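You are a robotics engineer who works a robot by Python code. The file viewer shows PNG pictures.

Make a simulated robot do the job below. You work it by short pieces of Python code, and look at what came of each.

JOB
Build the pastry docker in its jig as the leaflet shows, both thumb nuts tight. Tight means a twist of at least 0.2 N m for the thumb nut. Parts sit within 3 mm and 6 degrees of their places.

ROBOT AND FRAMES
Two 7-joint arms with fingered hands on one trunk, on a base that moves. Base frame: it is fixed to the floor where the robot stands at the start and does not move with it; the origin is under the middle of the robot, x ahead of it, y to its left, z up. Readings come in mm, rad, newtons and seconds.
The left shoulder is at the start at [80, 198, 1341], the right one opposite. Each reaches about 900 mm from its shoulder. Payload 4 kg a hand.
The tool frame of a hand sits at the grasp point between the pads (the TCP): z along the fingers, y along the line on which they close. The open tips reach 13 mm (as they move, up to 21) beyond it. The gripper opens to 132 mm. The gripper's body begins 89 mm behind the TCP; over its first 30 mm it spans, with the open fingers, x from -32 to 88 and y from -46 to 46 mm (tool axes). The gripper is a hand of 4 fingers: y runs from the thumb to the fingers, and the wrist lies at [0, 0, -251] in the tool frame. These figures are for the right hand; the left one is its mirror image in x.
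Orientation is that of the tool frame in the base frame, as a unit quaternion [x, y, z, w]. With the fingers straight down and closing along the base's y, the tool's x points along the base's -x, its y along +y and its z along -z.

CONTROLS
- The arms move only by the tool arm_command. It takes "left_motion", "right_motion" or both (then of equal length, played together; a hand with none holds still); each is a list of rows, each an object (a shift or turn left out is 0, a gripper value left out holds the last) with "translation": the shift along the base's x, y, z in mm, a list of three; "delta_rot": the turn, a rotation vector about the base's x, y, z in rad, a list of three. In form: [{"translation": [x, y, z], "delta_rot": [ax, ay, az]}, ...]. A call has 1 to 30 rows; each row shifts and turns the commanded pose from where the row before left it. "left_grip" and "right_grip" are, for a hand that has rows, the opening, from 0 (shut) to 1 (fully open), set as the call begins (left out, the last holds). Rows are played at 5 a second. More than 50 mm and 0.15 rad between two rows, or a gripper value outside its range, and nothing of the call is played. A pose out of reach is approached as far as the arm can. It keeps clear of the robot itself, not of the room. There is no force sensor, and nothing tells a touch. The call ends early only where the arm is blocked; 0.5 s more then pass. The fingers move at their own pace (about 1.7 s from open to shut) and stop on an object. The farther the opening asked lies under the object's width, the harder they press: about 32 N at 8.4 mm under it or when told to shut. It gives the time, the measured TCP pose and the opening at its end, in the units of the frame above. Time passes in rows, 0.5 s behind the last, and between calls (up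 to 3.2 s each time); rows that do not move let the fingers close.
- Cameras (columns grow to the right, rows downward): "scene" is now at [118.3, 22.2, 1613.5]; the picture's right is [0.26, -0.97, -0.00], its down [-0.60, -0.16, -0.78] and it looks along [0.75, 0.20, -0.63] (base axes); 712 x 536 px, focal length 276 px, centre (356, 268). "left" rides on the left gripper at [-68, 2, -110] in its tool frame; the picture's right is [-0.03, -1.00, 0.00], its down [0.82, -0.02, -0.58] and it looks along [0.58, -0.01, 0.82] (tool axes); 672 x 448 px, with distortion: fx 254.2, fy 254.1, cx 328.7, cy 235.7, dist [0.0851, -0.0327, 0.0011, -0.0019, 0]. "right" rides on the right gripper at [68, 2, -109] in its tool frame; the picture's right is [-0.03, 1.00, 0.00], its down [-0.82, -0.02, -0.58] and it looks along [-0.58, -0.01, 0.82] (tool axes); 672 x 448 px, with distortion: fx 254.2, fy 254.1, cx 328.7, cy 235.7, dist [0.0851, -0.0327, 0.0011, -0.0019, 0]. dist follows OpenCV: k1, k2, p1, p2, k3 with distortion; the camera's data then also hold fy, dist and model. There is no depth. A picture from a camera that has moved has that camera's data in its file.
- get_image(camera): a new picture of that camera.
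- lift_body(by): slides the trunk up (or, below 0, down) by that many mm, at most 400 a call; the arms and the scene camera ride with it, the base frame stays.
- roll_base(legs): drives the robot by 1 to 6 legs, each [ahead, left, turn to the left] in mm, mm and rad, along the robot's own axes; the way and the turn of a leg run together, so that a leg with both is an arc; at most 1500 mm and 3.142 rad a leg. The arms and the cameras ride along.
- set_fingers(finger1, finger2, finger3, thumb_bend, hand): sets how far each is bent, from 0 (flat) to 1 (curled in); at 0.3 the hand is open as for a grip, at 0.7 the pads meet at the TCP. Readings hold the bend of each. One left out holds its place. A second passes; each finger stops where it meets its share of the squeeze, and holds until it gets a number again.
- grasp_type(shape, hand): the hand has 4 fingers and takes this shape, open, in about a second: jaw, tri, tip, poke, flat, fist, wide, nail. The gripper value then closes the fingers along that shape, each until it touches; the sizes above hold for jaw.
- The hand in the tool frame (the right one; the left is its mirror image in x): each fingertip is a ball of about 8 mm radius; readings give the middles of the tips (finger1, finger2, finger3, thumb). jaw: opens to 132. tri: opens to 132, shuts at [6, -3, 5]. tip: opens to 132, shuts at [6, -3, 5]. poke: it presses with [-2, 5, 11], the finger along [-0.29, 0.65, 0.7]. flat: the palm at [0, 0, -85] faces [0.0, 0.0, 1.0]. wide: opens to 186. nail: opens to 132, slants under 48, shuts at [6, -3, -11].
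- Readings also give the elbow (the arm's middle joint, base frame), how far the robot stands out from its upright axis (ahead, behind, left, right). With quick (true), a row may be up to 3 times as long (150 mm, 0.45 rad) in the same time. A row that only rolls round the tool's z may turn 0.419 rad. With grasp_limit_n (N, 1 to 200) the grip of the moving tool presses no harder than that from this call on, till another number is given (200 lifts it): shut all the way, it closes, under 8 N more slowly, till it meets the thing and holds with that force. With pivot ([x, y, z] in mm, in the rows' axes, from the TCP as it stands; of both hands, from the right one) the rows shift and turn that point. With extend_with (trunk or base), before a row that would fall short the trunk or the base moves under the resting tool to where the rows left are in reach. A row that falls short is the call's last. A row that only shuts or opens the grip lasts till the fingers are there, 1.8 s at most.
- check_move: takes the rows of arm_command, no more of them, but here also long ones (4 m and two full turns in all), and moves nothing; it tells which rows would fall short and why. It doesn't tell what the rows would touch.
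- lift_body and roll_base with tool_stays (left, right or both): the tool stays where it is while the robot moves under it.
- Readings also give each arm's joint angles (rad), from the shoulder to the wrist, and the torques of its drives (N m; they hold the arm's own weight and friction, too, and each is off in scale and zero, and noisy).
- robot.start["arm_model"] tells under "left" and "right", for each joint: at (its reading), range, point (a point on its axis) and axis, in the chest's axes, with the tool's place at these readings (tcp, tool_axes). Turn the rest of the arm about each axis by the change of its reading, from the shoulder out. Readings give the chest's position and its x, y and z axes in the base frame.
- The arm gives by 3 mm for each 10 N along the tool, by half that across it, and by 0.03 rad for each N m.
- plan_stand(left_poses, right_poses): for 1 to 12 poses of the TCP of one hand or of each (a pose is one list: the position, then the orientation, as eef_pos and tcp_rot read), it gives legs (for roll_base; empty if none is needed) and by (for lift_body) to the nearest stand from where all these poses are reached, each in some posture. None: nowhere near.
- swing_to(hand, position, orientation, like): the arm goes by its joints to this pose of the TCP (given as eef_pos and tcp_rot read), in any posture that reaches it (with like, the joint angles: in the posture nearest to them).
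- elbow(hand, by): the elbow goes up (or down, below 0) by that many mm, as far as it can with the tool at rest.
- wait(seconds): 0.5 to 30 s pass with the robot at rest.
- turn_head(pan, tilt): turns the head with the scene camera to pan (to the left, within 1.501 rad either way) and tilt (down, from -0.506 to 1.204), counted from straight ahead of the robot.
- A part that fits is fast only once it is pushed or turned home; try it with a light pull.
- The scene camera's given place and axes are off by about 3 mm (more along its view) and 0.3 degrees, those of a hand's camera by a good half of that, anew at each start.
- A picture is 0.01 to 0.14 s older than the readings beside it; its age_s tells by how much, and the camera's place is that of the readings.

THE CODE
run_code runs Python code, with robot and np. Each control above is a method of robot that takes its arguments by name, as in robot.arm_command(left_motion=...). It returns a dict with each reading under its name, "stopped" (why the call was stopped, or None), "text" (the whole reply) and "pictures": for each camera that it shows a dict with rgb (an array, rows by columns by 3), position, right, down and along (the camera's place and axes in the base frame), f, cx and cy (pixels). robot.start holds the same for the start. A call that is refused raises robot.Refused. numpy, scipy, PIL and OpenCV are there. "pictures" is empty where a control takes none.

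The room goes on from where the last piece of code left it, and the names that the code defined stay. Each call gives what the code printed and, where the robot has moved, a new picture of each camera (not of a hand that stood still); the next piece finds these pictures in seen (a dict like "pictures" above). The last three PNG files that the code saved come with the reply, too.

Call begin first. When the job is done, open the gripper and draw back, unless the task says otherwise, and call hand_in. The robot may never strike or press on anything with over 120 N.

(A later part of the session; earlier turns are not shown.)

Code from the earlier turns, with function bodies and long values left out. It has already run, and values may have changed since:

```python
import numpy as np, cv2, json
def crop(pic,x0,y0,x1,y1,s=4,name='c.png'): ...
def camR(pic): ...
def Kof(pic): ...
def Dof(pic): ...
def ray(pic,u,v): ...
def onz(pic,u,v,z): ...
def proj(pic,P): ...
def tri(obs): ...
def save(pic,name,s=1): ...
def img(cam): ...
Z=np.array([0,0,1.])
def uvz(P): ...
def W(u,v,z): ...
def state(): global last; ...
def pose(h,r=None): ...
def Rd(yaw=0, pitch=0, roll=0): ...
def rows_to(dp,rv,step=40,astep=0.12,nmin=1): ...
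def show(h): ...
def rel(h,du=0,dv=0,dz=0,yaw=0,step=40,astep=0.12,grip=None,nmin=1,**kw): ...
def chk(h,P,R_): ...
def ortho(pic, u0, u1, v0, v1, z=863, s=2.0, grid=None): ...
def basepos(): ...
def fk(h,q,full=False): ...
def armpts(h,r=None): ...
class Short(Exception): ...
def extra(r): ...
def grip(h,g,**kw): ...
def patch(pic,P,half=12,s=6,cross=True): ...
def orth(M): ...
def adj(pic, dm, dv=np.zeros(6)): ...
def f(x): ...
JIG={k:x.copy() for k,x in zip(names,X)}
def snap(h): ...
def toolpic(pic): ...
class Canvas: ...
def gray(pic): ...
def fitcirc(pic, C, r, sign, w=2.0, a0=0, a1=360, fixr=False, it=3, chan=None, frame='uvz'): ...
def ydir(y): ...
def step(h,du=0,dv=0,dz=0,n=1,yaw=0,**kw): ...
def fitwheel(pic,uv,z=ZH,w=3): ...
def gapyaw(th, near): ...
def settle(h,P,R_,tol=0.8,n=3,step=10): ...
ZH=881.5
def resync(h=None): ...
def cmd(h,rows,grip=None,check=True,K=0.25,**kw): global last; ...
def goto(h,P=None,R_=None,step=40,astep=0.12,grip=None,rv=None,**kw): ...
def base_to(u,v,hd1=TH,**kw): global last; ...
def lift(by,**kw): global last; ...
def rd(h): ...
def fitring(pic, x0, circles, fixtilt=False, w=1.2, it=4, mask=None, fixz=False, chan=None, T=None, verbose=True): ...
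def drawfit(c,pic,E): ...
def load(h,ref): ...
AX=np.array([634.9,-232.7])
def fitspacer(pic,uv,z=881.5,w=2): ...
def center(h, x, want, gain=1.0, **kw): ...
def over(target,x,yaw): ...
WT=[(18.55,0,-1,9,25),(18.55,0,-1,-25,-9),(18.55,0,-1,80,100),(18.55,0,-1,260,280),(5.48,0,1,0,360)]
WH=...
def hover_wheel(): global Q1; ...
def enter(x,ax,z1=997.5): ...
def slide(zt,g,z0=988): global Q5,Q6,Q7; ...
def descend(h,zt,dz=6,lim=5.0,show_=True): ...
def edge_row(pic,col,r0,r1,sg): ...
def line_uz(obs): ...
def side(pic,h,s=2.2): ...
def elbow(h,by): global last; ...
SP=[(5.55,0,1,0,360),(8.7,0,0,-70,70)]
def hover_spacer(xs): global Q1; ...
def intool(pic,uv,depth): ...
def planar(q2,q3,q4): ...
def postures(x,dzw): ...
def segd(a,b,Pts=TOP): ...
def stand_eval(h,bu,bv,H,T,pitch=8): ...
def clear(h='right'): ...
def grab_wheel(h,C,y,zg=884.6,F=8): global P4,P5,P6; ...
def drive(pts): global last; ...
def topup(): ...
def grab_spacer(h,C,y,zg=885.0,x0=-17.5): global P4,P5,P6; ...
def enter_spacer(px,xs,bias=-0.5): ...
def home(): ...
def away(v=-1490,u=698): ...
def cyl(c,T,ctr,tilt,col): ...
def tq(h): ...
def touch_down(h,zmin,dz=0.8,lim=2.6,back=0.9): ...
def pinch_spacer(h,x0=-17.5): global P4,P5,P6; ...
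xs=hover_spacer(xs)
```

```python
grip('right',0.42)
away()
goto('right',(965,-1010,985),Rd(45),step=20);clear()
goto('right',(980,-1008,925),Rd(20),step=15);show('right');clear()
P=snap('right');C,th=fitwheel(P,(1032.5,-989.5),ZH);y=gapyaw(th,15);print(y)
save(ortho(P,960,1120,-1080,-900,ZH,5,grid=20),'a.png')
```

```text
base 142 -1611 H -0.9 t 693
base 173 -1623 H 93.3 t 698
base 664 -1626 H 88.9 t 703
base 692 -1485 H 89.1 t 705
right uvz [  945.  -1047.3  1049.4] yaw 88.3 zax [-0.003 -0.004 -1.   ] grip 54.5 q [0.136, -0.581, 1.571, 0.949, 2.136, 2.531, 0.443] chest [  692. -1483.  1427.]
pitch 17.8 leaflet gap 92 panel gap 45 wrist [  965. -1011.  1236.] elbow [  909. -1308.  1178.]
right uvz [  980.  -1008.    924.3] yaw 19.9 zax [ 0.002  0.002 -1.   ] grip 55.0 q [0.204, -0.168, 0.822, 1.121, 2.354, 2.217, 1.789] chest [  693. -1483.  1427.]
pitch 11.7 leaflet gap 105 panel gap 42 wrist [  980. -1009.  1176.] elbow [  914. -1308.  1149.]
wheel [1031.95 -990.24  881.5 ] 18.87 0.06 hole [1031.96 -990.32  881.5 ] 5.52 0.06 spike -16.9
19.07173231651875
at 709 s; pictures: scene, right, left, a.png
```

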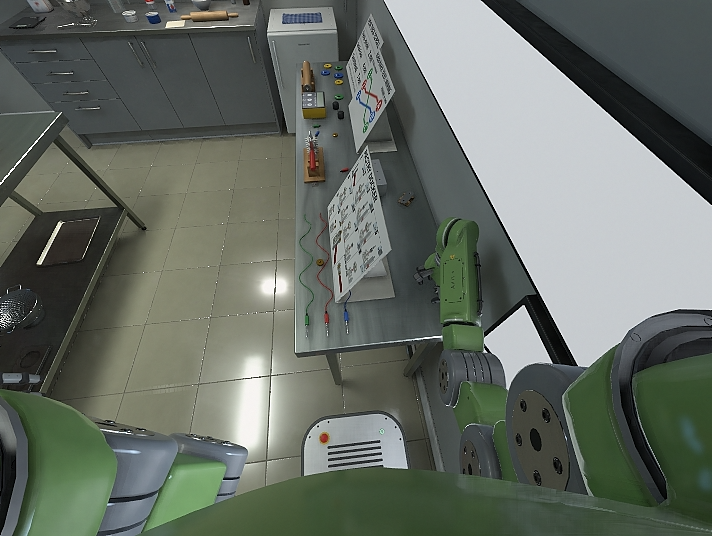

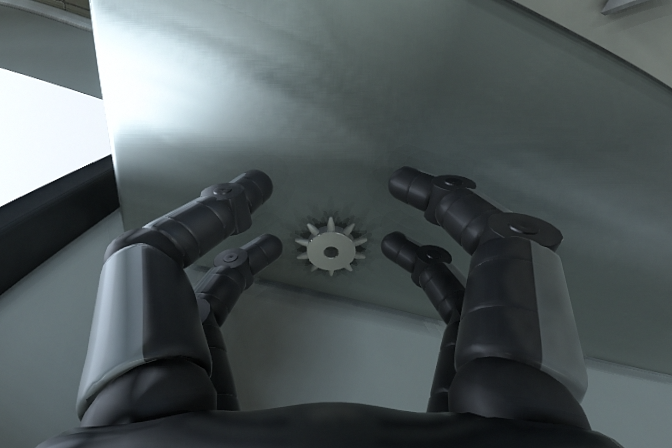

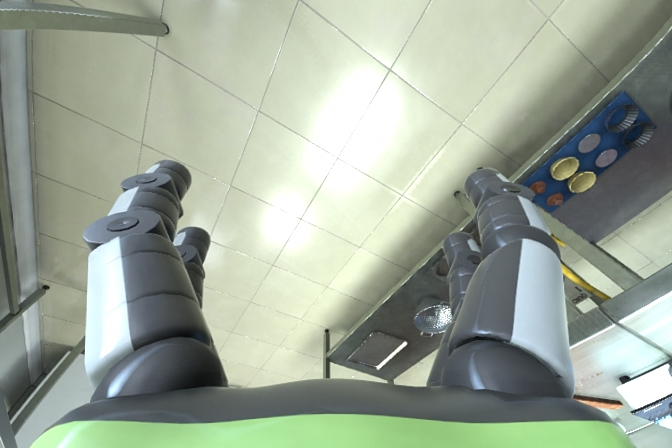

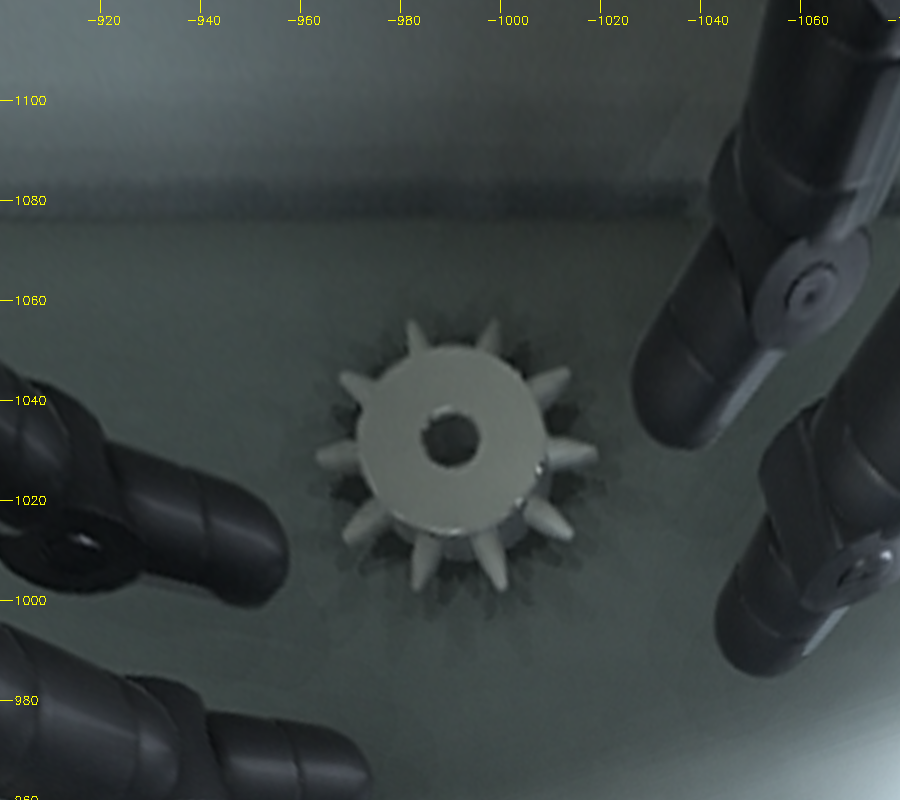

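```python
T0=C-18*ydir(y)
goto('right',(990,-1005,905),Rd(y),step=10)
goto('right',(T0[0],T0[1],902),Rd(y),step=8);clear()
goto('right',(T0[0],T0[1],890),Rd(y),step=6);rd('right')
P=snap('right');x,E=fitring(P,(-18,0,8.5,0,0),WT,fixtilt=True,fixz=True,w=2)
center('right',x,(-18,0),K=0);descend('right',886.5,2.2,show_=False);touch_down('right',882.5)
P4=snap('right')
grip('right',0.0,grasp_limit_n=8,K=0);step('right',n=3,K=0);rd('right');P5=snap('right')
step('right',dz=6,n=3);rd('right');P6=snap('right')
save(np.hstack([Canvas(q,280,170,380,290,5,1.5).im for q in (P4,P5,P6)]),'a.png')
```

```text
pitch 7.6 leaflet gap 135 panel gap 32 wrist [1015. -996. 1153.] elbow [  927. -1291.  1148.]
meas [1014.7 -997.2  890.3] aim [1014.9 -996.4  890.1] tq [-1.88, 8.41, 8.94, 11.43, -0.16, -0.13, -0.04] w 55.0 tips [35.4, 4.8, 35.5, 4.8, -35.2, 5.4, -35.0, 5.4]
in hand [-18.67   0.42   8.5    0.    -0.  ] med px 0.09
touch at aim 882.5 meas 883.8 load 4.3
meas [1016.2 -996.3  884.6] aim [1015.4 -995.8  883.4] tq [-0.99, 7.28, 7.51, 9.48, -0.23, 0.18, -0.09] w 12.2 tips [4.9, 4.2, 24.2, 5.2, -24.6, 4.7, -6.5, 3.4]
meas [1017.  -995.4  889.5] aim [1015.8 -995.7  889.4] tq [-2.17, 8.69, 8.86, 10.35, -0.12, 0.06, -0.05] w 12.2 tips [4.9, 4.2, 24.2, 5.2, -24.6, 4.7, -6.5, 3.4]
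at 725 s; pictures: scene, right, a.png
```

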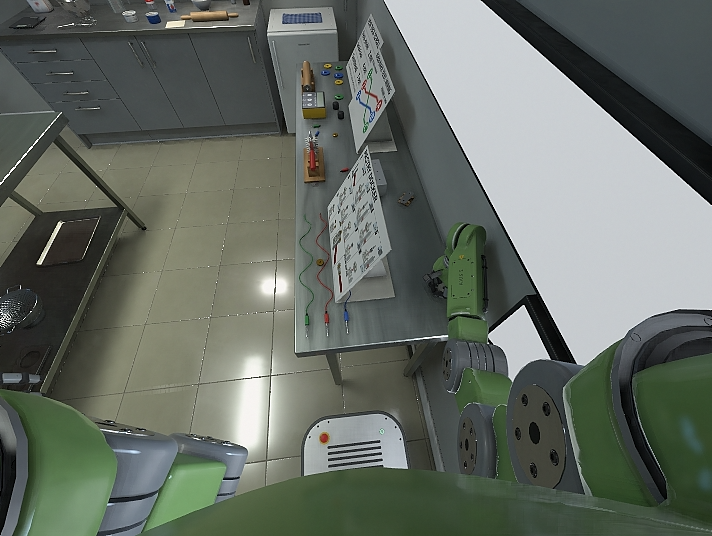

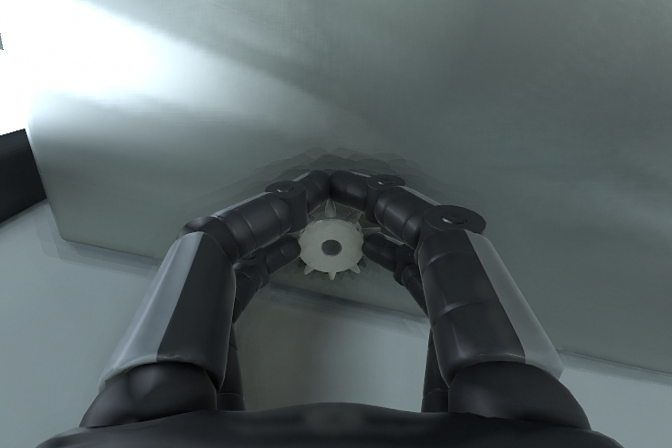

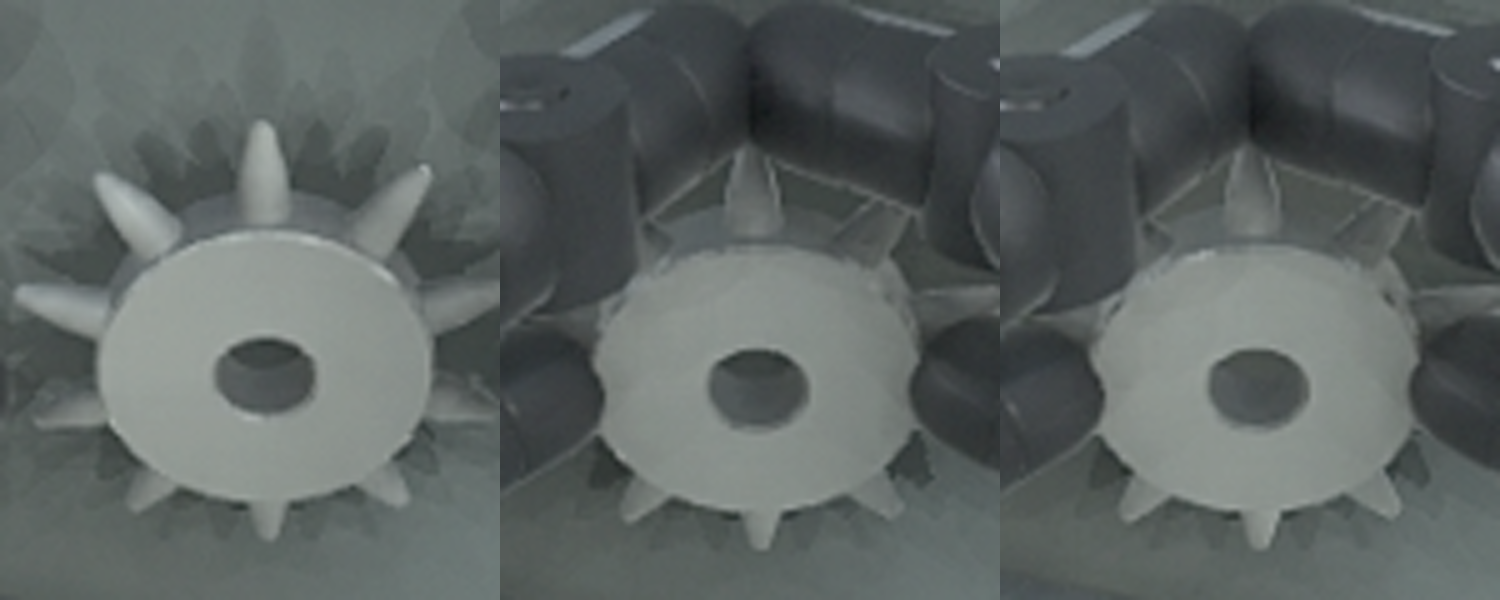

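```python
import inspect
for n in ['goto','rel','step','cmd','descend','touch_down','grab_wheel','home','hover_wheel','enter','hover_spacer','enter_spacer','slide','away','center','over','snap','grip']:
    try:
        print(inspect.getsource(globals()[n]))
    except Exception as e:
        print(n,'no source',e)
show()
```

```text
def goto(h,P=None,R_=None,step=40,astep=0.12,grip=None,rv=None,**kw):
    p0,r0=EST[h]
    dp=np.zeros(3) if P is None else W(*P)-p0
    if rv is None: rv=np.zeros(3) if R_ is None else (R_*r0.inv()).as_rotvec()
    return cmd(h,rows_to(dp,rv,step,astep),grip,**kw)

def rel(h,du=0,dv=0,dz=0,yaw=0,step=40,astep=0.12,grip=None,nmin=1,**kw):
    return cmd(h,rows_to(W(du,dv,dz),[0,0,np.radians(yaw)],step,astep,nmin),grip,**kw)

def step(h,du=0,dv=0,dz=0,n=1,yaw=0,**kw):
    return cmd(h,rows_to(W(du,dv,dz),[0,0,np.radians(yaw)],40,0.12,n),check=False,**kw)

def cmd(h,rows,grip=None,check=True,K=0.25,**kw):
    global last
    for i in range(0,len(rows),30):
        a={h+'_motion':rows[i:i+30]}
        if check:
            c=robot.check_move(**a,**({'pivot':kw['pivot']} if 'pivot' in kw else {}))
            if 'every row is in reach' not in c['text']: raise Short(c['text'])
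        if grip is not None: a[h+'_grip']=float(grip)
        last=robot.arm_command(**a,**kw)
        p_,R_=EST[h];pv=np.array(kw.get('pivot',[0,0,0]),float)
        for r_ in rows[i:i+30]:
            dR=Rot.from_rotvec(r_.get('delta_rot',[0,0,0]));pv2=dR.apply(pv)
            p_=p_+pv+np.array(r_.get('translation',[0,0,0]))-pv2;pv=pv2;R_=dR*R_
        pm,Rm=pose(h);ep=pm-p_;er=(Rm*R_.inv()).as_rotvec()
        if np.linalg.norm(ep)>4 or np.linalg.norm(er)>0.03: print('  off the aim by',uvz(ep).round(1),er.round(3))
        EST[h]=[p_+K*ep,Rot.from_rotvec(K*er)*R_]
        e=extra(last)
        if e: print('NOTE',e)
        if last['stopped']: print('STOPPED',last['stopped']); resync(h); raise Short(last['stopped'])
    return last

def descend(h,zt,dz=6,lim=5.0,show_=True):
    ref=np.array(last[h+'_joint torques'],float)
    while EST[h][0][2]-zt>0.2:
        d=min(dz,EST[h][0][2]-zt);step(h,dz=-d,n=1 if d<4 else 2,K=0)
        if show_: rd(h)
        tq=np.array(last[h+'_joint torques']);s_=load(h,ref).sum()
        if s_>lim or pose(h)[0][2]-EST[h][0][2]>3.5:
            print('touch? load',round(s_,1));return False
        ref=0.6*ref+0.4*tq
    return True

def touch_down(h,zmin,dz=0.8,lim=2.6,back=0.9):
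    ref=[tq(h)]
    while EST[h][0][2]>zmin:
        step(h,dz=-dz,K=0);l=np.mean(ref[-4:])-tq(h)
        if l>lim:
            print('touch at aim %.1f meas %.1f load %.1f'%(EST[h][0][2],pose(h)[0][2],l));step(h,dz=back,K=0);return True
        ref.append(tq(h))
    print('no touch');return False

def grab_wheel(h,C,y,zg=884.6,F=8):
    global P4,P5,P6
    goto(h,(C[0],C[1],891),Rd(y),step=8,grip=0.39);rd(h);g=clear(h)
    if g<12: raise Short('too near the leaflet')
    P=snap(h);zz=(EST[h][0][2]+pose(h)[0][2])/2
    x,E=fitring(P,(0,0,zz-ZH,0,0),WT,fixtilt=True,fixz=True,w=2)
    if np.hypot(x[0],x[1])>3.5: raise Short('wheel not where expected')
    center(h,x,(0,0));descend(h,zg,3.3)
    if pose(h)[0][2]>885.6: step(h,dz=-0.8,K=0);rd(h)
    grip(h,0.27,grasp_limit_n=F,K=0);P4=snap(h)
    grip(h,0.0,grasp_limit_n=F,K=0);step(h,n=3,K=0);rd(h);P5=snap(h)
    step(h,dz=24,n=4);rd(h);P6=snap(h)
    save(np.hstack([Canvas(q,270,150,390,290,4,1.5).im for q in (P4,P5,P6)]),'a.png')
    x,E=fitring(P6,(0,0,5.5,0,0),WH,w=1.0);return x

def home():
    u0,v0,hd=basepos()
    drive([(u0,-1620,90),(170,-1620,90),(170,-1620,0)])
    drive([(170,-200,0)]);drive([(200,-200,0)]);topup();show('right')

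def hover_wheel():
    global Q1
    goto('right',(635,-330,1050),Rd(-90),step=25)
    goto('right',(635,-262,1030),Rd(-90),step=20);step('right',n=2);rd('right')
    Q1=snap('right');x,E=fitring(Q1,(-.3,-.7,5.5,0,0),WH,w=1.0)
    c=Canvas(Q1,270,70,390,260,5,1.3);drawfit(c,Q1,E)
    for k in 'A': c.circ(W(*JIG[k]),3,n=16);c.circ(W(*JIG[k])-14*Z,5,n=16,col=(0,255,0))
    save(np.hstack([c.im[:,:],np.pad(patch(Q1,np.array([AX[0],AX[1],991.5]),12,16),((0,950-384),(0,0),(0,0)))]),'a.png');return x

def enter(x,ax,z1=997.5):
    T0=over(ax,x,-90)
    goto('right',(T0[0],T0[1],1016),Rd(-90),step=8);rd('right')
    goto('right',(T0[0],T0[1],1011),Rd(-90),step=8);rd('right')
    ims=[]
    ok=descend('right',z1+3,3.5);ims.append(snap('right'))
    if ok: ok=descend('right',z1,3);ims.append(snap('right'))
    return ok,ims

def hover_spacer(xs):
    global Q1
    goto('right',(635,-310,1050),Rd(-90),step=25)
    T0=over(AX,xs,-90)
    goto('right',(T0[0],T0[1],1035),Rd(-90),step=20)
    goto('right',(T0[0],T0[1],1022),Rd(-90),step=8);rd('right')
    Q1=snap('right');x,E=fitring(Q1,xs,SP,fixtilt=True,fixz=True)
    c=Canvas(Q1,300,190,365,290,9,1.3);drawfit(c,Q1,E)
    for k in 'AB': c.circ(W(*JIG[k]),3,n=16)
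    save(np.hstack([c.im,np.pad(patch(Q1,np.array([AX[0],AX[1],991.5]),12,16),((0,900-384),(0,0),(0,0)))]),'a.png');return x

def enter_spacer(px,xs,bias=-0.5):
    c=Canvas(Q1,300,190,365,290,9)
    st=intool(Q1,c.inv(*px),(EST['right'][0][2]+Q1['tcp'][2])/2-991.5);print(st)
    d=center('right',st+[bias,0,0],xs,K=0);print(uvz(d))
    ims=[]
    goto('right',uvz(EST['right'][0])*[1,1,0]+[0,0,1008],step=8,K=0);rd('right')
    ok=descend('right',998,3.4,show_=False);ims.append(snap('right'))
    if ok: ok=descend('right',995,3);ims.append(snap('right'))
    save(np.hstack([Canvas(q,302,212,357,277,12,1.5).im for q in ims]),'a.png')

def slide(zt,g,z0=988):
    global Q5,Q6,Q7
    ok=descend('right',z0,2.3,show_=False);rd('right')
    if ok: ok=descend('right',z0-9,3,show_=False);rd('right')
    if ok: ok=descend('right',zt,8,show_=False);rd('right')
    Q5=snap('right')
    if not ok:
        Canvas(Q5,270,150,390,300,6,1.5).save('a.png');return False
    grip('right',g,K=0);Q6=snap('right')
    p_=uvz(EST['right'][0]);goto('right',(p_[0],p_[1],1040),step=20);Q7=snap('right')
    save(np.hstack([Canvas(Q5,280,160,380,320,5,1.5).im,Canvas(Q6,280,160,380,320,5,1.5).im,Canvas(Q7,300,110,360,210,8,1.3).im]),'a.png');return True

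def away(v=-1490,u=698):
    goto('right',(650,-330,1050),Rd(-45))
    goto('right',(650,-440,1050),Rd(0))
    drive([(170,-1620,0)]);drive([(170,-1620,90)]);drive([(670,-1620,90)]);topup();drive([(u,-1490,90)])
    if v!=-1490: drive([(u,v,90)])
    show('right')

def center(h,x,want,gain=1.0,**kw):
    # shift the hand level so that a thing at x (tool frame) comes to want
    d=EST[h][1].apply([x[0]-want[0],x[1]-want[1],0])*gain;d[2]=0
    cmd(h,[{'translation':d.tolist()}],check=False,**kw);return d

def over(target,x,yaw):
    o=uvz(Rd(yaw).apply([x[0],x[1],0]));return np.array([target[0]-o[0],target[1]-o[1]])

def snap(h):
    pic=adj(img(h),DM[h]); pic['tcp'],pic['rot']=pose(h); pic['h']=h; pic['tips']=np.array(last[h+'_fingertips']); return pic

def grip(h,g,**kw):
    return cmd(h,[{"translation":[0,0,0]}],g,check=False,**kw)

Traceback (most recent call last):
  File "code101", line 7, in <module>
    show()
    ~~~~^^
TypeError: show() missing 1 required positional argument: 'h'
at 725 s; pictures: none, as the robot has not moved
```

```python
print(WH,WT,SP)
show('right')
P=snap('right');save(P['rgb'],'a.png');Canvas(P,270,150,390,290,6,1.5).save('b.png')
```

```text
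[(18.55, 0, 0, 9, 25), (18.55, 0, 0, -25, -9), (18.55, 0, 0, 72, 108), (18.55, 0, 0, 155, 172), (18.55, 0, 0, 188, 205), (18.55, 0, 0, 252, 288), (5.48, 0, 1, 70, 290)] [(18.55, 0, -1, 9, 25), (18.55, 0, -1, -25, -9), (18.55, 0, -1, 80, 100), (18.55, 0, -1, 260, 280), (5.48, 0, 1, 0, 360)] [(5.55, 0, 1, 0, 360), (8.7, 0, 0, -70, 70)]
right uvz [1017.  -995.4  889.5] yaw 19.2 zax [-0.    -0.002 -1.   ] grip 12.2 q [0.283, -0.037, 0.679, 1.03, 2.449, 2.059, 1.817] chest [  692. -1483.  1427.]
at 727 s; pictures: a.png, b.png
```

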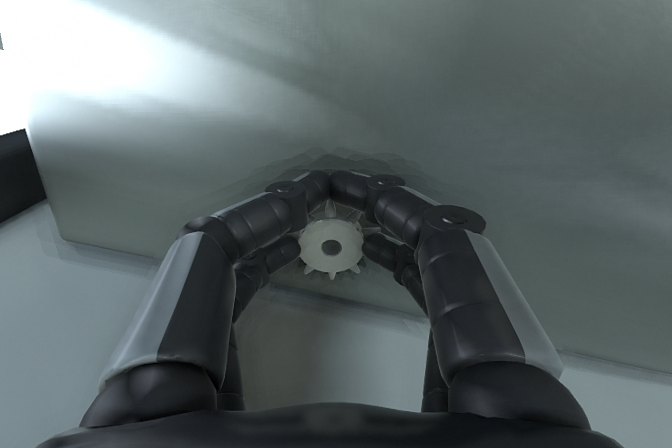

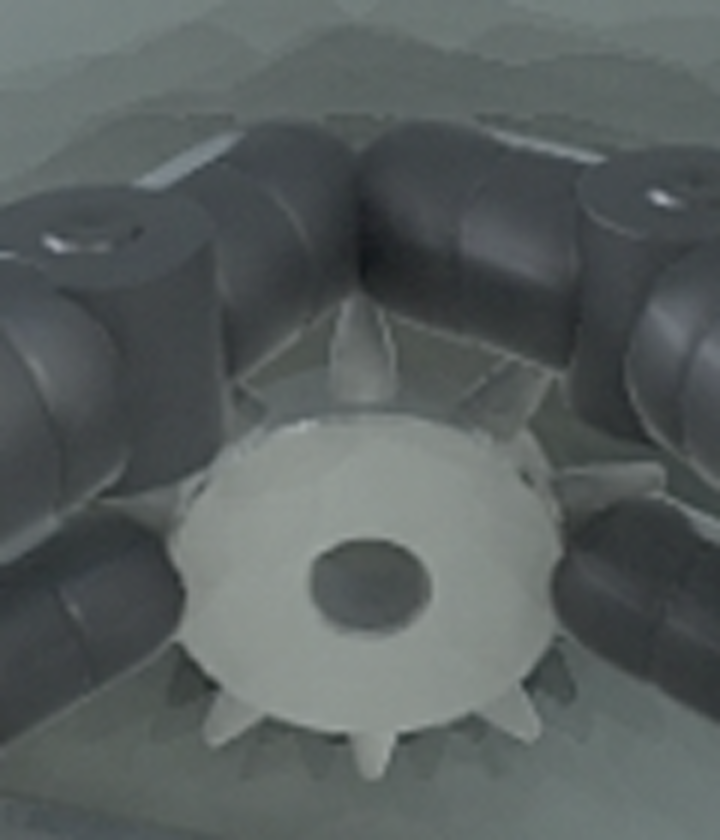

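```python
h='right'
goto(h,(1008,-1000,893),step=5);rd(h)
goto(h,(975,-1030,893),step=10);rd(h);clear(h)
P=snap(h);x,E=fitring(P,(-19,0,3,0,0),[(18.55,0,0,9,25),(18.55,0,0,-25,-9),(18.55,0,0,155,172),(18.55,0,0,188,205),(18.55,0,0,118,136),(18.55,0,0,224,242),(5.48,0,1,0,360)],w=2)
c=Canvas(P,270,150,390,290,6,1.5); drawfit(c,P,E); c.save('b.png')
```

```text
meas [ 1009.1 -1001.4   892.1] aim [ 1008.3 -1000.3   892.8] tq [-1.91, 8.74, 8.98, 11.16, -0.14, 0.02, -0.01] w 12.2 tips [4.9, 4.2, 24.2, 5.2, -24.6, 4.7, -6.5, 3.4]
meas [  974.6 -1028.2   890.5] aim [  974.9 -1029.5   892.4] tq [-0.5, 7.32, 8.24, 11.74, -0.09, -0.15, -0.05] w 12.2 tips [4.9, 4.2, 24.2, 5.2, -24.6, 4.7, -6.5, 3.4]
pitch 8.2 leaflet gap 102 panel gap 66 wrist [  975. -1030.  1142.] elbow [  908. -1330.  1135.]
in hand [-18.55  -0.52   2.89  -0.75  -1.28] med px 0.15
at 733 s; pictures: scene, right, b.png
```

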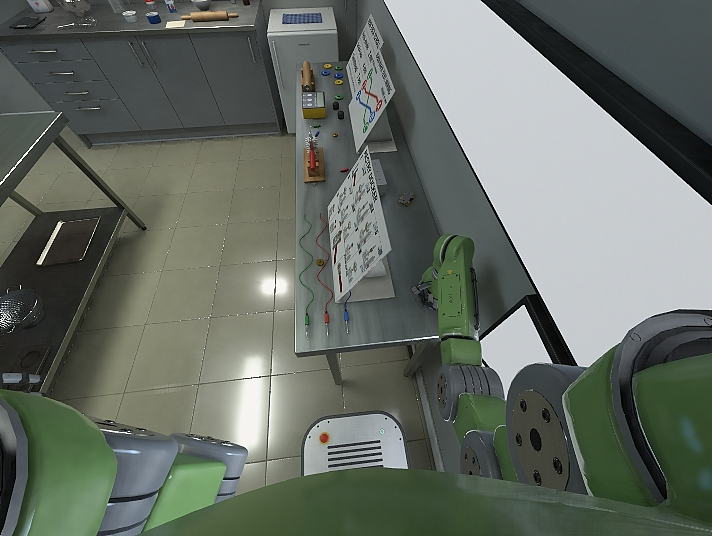

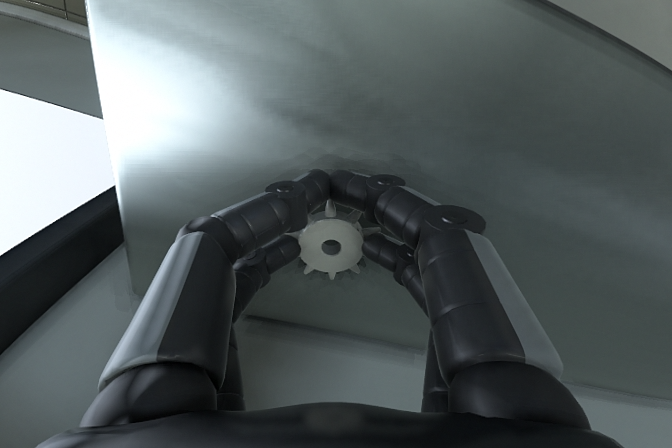

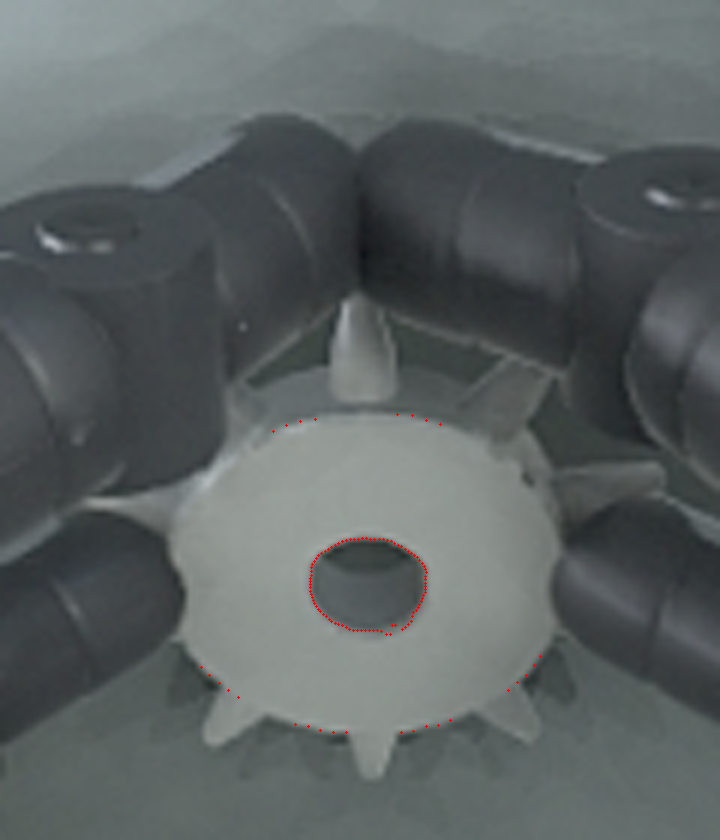

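```python
WF=[(18.55,0,0,9,25),(18.55,0,0,-25,-9),(18.55,0,0,155,172),(18.55,0,0,188,205),(18.55,0,0,118,136),(18.55,0,0,224,242),(5.48,0,1,0,360)]
goto(h,(970,-1040,930),step=15);
goto(h,(950,-1040,1050),Rd(90),step=20,astep=0.1);rd(h);clear(h)
P=snap(h);x,E=fitring(P,(-18.5,-0.5,3,0,0),WF,w=1.5)
```

```text
meas [  953.1 -1037.7  1049.8] aim [  950.8 -1039.4  1049.9] tq [-0.87, 6.42, 9.66, 10.79, -0.3, -0.1, -0.09] w 12.2 tips [4.9, 4.2, 24.2, 5.2, -24.6, 4.7, -6.5, 3.4]
pitch 22.8 leaflet gap 110 panel gap 58 wrist [  952. -1039.  1301.] elbow [  904. -1331.  1217.]
in hand [-16.48  -0.23   0.07   0.31   1.2 ] med px 0.16
at 740 s; pictures: scene, right
```

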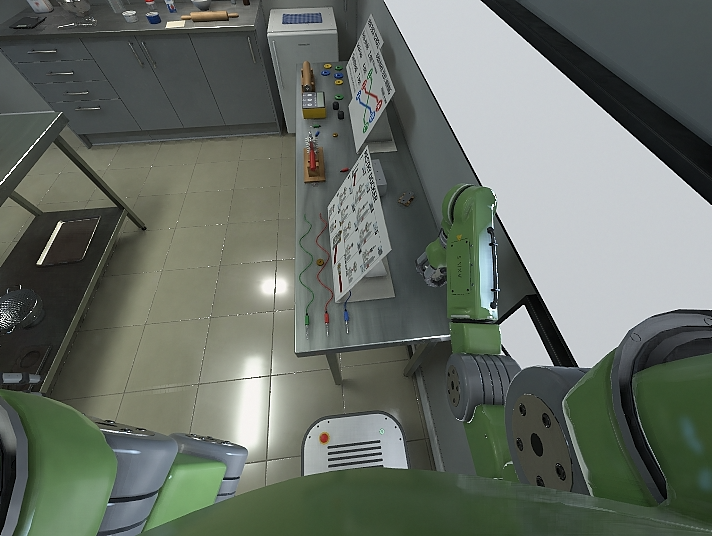

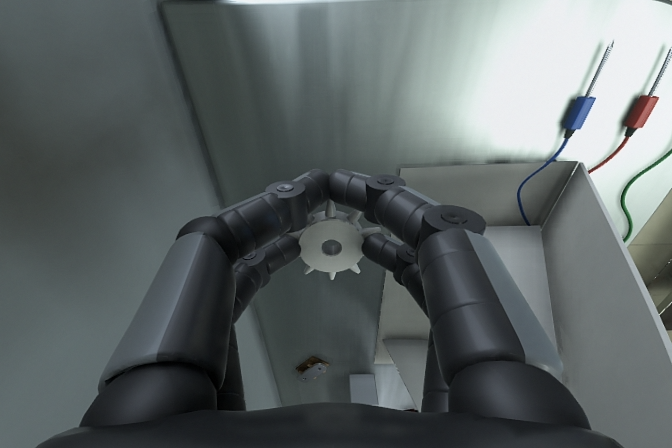

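```python
home()
P=snap(h);x,E=fitring(P,(-18.5,-0.5,2.9,0,0),WF,w=1.5,fixz=True)
```

```text
base 177 -1625 H -1.1 t 752
base 179 -226 H -0.9 t 761
base 200 -206 H -0.9 t 764
right uvz [ 644.2 -463.3 1049.4] yaw -0.3 zax [ 0.  0. -1.] grip 12.1 q [0.15, -0.508, 1.494, 0.981, 2.094, 2.58, 0.361] chest [ 200. -203. 1426.]
in hand [-18.95  -0.78   2.9   -0.2   -1.42] med px 0.08
at 765 s; pictures: scene, right, left
```

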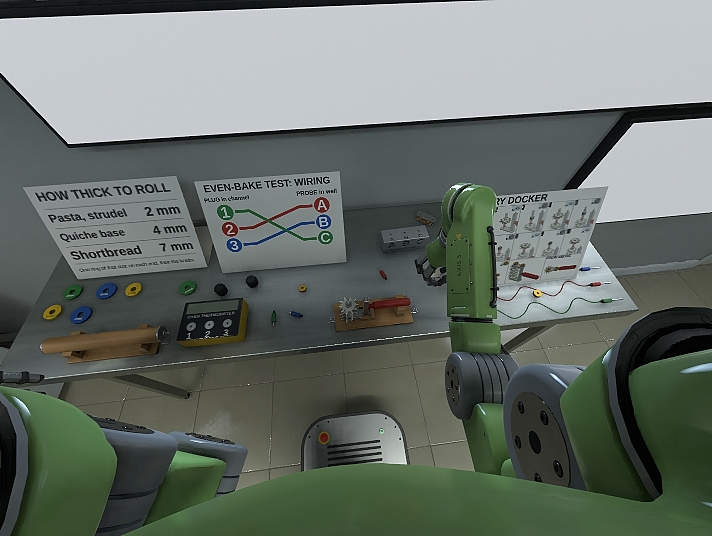

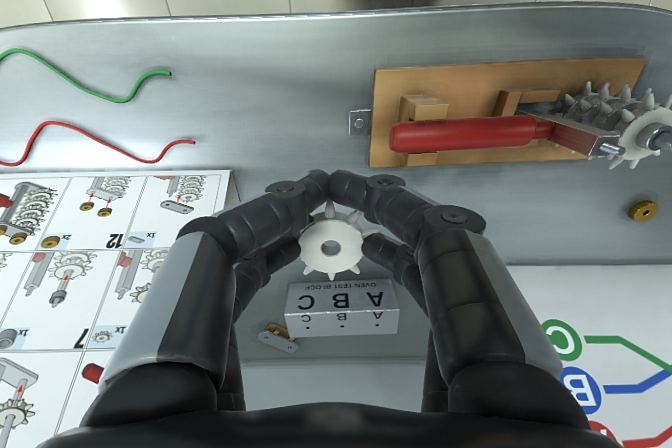

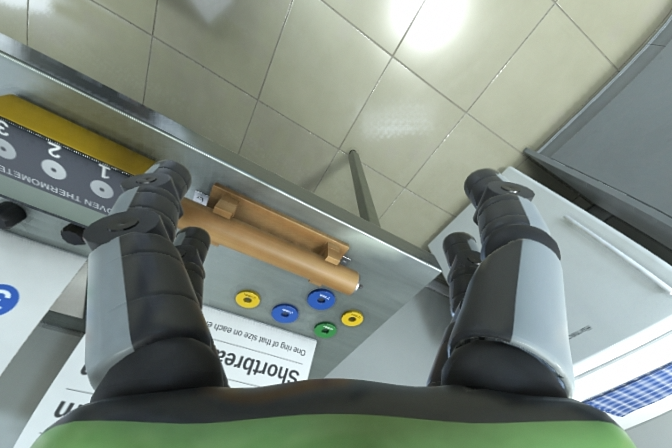

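```python
xw=x.copy()
goto('right',(635,-330,1050),Rd(-90),step=25)
goto('right',(635,-262,1030),Rd(-90),step=20);step('right',n=2);rd('right')
Q1=snap('right');x,E=fitring(Q1,xw,WF,w=1.0,fixz=True)
c=Canvas(Q1,270,70,390,290,4.5,1.3);drawfit(c,Q1,E)
for k in 'A': c.circ(W(*JIG[k]),3,n=16);c.circ(W(*JIG[k])-14*Z,5,n=16,col=(0,255,0))
c.save('a.png');save(patch(Q1,np.array([AX[0],AX[1],991.5]),12,24),'b.png')
```

```text
meas [ 635.  -260.8 1030. ] aim [ 634.9 -261.4 1030.5] tq [-1.39, 7.48, 9.39, 11.62, -0.19, -0.06, -0.12] w 12.1 tips [4.9, 4.2, 24.2, 5.2, -24.6, 4.7, -6.5, 3.4]
in hand [-19.28  -0.68   2.9    0.88  -1.27] med px 0.32
at 774 s; pictures: scene, right, a.png, b.png
```

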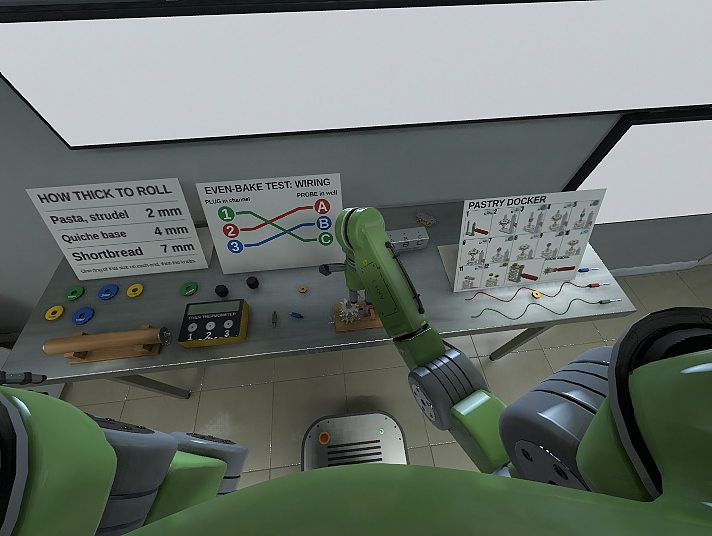

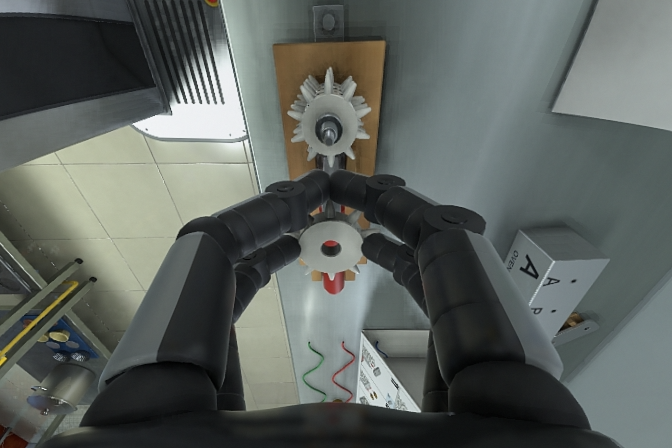

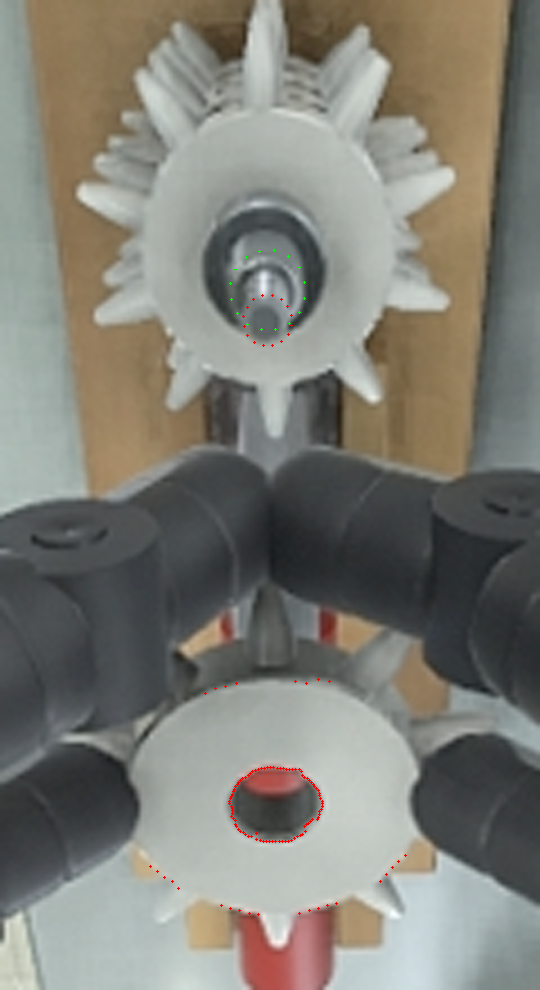

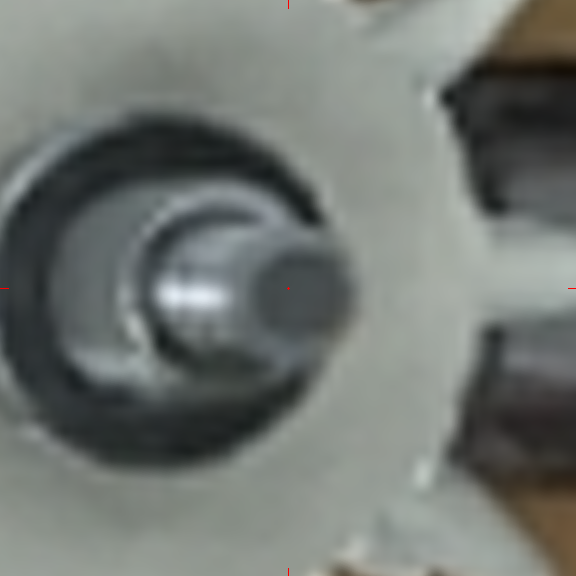

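```python
xw=np.array([-19.0,-0.7,2.9,0,0])
T0=over((634.8,-233.0),xw,-90);print(T0)
goto(h,(T0[0],T0[1],1022),Rd(-90),step=12);rd(h)
goto(h,(T0[0],T0[1],1009),Rd(-90),step=6);rd(h)
ims=[]
ok=descend(h,998,3.0);ims.append(snap(h))
if ok: ok=descend(h,995,3);ims.append(snap(h))
cs=[]
for q in ims:
    x,E=fitring(q,xw,WF[:6],w=1.0,fixz=True,fixtilt=True)
    cs.append(Canvas(q,302,212,357,277,12,1.5).im)
save(np.hstack(cs),'a.png')
```

```text
[ 635.5 -214. ]
meas [ 635.7 -215.4 1021.7] aim [ 635.5 -214.3 1021.9] tq [-1.4, 7.52, 10.59, 11.87, -0.23, 0.0, -0.01] w 12.1 tips [4.9, 4.2, 24.2, 5.2, -24.6, 4.7, -6.5, 3.4]
meas [ 635.4 -214.2 1006.4] aim [ 635.5 -214.1 1008.4] tq [-1.52, 7.41, 9.38, 11.82, -0.05, -0.2, -0.06] w 12.1 tips [4.9, 4.2, 24.2, 5.2, -24.6, 4.7, -6.5, 3.4]
meas [ 635.2 -214.2 1004.5] aim [ 635.5 -214.1 1005.4] tq [-1.58, 7.32, 9.65, 11.31, -0.14, -0.05, -0.03] w 12.1 tips [4.9, 4.2, 24.2, 5.2, -24.6, 4.7, -6.5, 3.4]
meas [ 636.  -215.6 1001.9] aim [ 635.5 -214.1 1002.4] tq [-1.16, 7.29, 8.52, 11.85, -0.07, -0.17, -0.09] w 12.1 tips [4.9, 4.2, 24.2, 5.2, -24.6, 4.7, -6.5, 3.4]
meas [ 635.5 -215.2  997.9] aim [ 635.5 -214.1  999.4] tq [-1.84, 6.89, 9.46, 11.85, -0.05, -0.13, -0.07] w 12.1 tips [4.9, 4.2, 24.2, 5.2, -24.6, 4.7, -6.5, 3.4]
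meas [ 635.6 -216.4  996.8] aim [ 635.5 -214.1  998. ] tq [-1.71, 7.77, 9.8, 11.87, -0.02, -0.23, -0.03] w 12.1 tips [4.9, 4.2, 24.2, 5.2, -24.6, 4.7, -6.5, 3.4]
meas [ 636.4 -214.9  994.1] aim [ 635.5 -214.1  995. ] tq [-1.42, 7.65, 9.05, 10.43, -0.23, -0.18, -0.17] w 12.1 tips [4.9, 4.2, 24.2, 5.2, -24.6, 4.7, -6.5, 3.4]
in hand [-19.55  -0.69   2.9    0.     0.  ] med px 0.09
in hand [-19.49  -0.8    2.9    0.     0.  ] med px 0.16
at 785 s; pictures: scene, right, a.png
```

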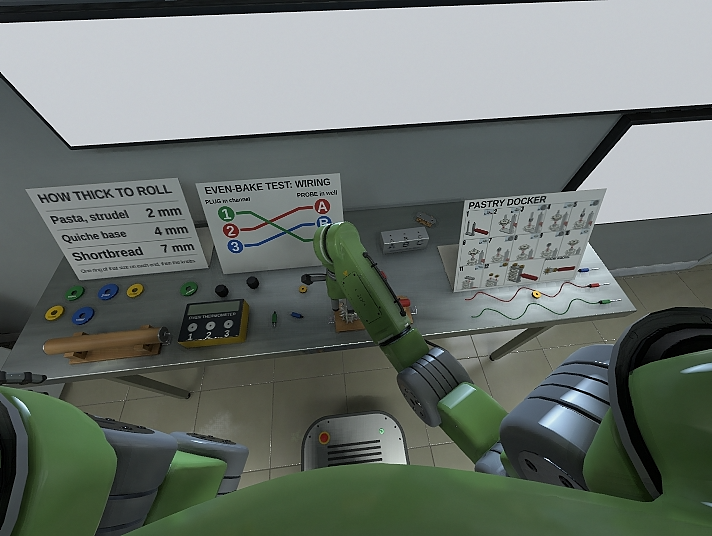

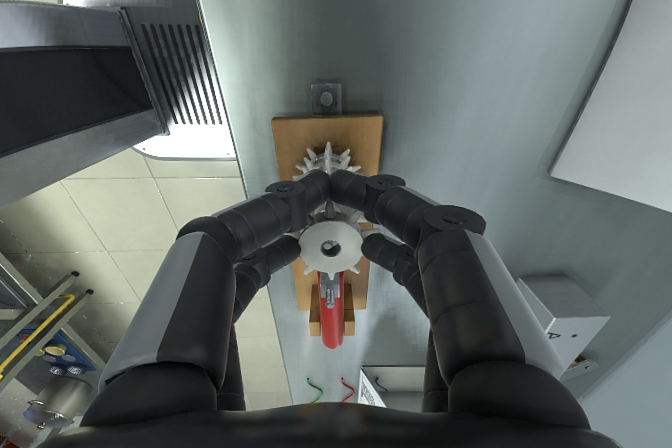

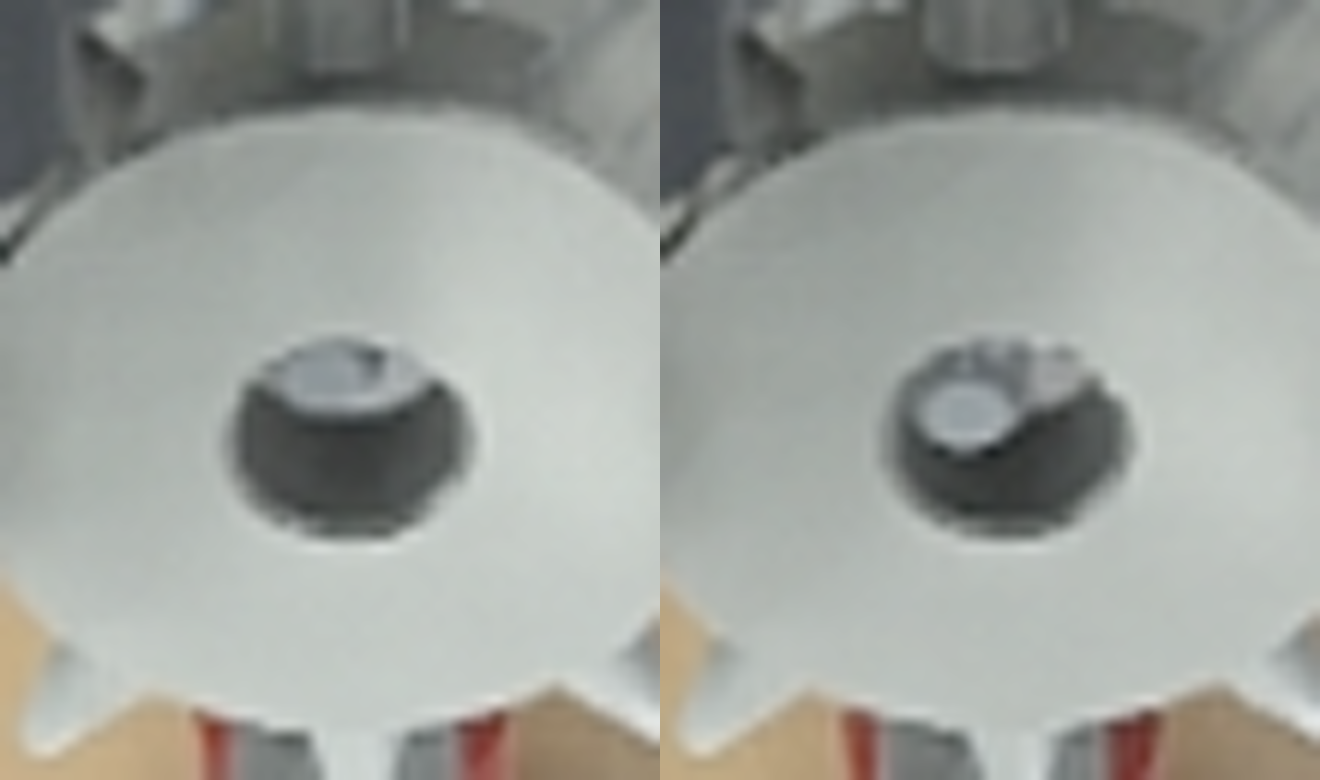

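```python
step(h,du=-1.3,dv=1.1,K=0);rd(h)
q1=snap(h)
ok=descend(h,992.5,2.5);q2=snap(h)
save(np.hstack([Canvas(q,302,212,357,277,12,1.5).im for q in (q1,q2)]),'a.png')
```

```text
meas [ 635.7 -214.9  993.8] aim [ 634.2 -213.   995. ] tq [-1.64, 7.38, 8.79, 11.49, -0.18, -0.03, -0.13] w 12.1 tips [4.9, 4.2, 24.2, 5.2, -24.6, 4.7, -6.5, 3.4]
meas [ 635.5 -213.4  990.8] aim [ 634.2 -213.   992.5] tq [-0.84, 6.5, 9.28, 11.6, -0.08, -0.15, 0.0] w 12.1 tips [4.9, 4.2, 24.2, 5.2, -24.6, 4.7, -6.5, 3.4]
at 790 s; pictures: scene, right, a.png
```

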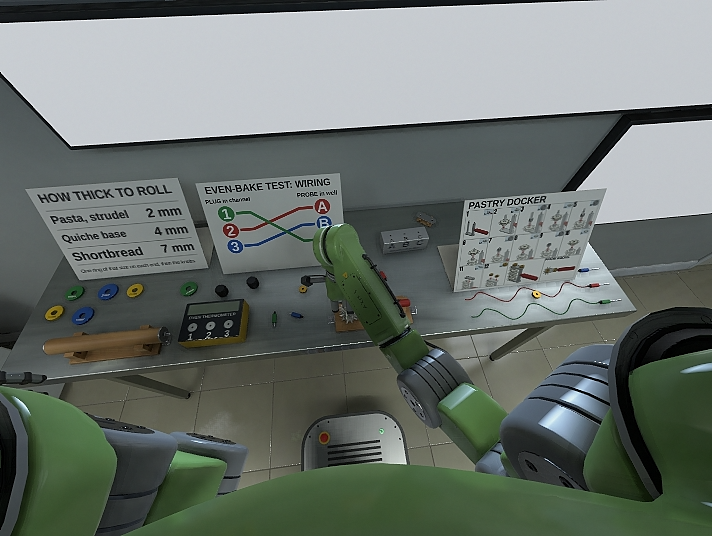

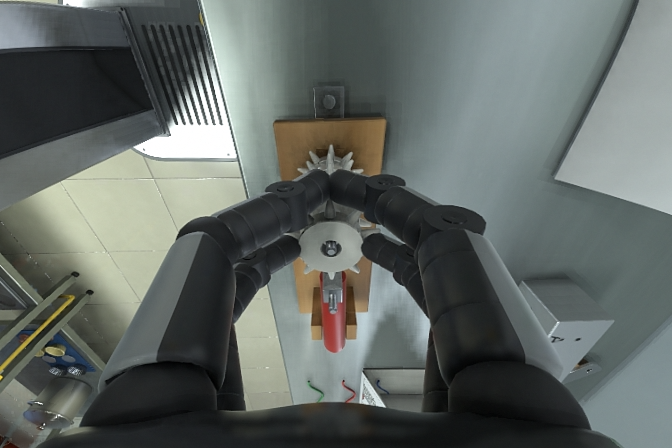

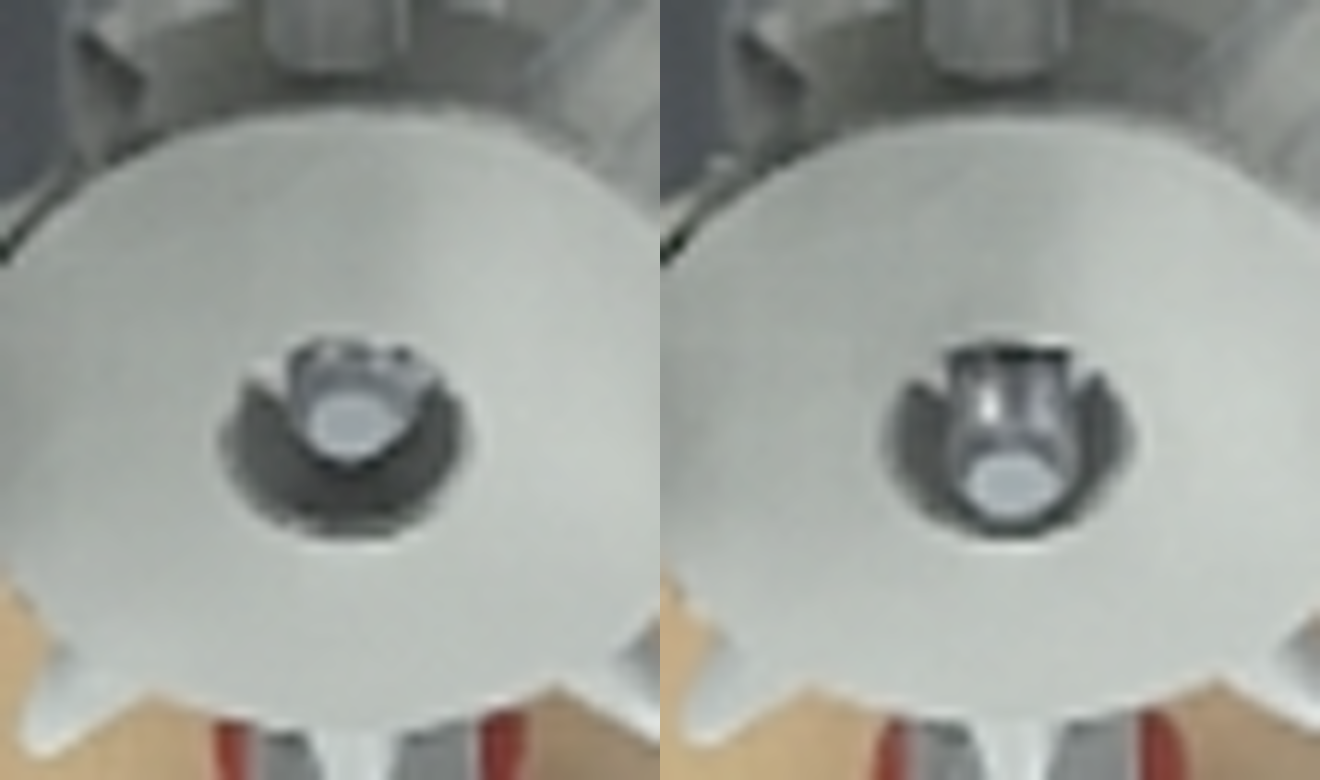

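```python
ok=descend(h,987,2.0);q1=snap(h)
if ok: ok=descend(h,983,2.0)
if ok: touch_down(h,979.5)
q2=snap(h);rd(h)
save(np.hstack([Canvas(q,290,195,370,295,8,1.5).im for q in (q1,q2)]),'a.png')
```

```text
meas [ 634.3 -212.7  989.6] aim [ 634.2 -213.   990.5] tq [-1.61, 6.6, 9.15, 11.51, -0.04, -0.12, -0.13] w 12.1 tips [4.9, 4.2, 24.2, 5.2, -24.6, 4.7, -6.5, 3.4]
meas [ 634.1 -213.4  986.8] aim [ 634.2 -213.   988.5] tq [-0.89, 7.41, 8.49, 10.61, -0.21, -0.16, -0.07] w 12.1 tips [4.9, 4.2, 24.2, 5.2, -24.6, 4.7, -6.5, 3.4]
meas [ 634.8 -212.8  986.6] aim [ 634.2 -213.   987. ] tq [-1.38, 8.45, 9.35, 11.46, -0.22, -0.11, 0.07] w 12.1 tips [4.9, 4.2, 24.2, 5.2, -24.6, 4.7, -6.5, 3.4]
meas [ 634.9 -212.5  983.9] aim [ 634.2 -213.   985. ] tq [-0.91, 7.23, 9.62, 12.36, -0.15, -0.17, -0.05] w 12.1 tips [4.9, 4.2, 24.2, 5.2, -24.6, 4.7, -6.5, 3.4]
meas [ 634.1 -214.4  982. ] aim [ 634.2 -213.   983. ] tq [-1.14, 7.55, 8.57, 10.71, -0.35, -0.11, -0.06] w 12.1 tips [4.9, 4.2, 24.2, 5.2, -24.6, 4.7, -6.5, 3.4]
touch at aim 979.0 meas 979.6 load 3.3
meas [ 634.5 -214.8  979.6] aim [ 634.2 -213.   979.9] tq [-0.85, 7.17, 8.93, 10.8, -0.18, 0.03, -0.13] w 12.1 tips [4.9, 4.2, 24.2, 5.2, -24.6, 4.7, -6.5, 3.4]
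at 801 s; pictures: scene, right, a.png
```

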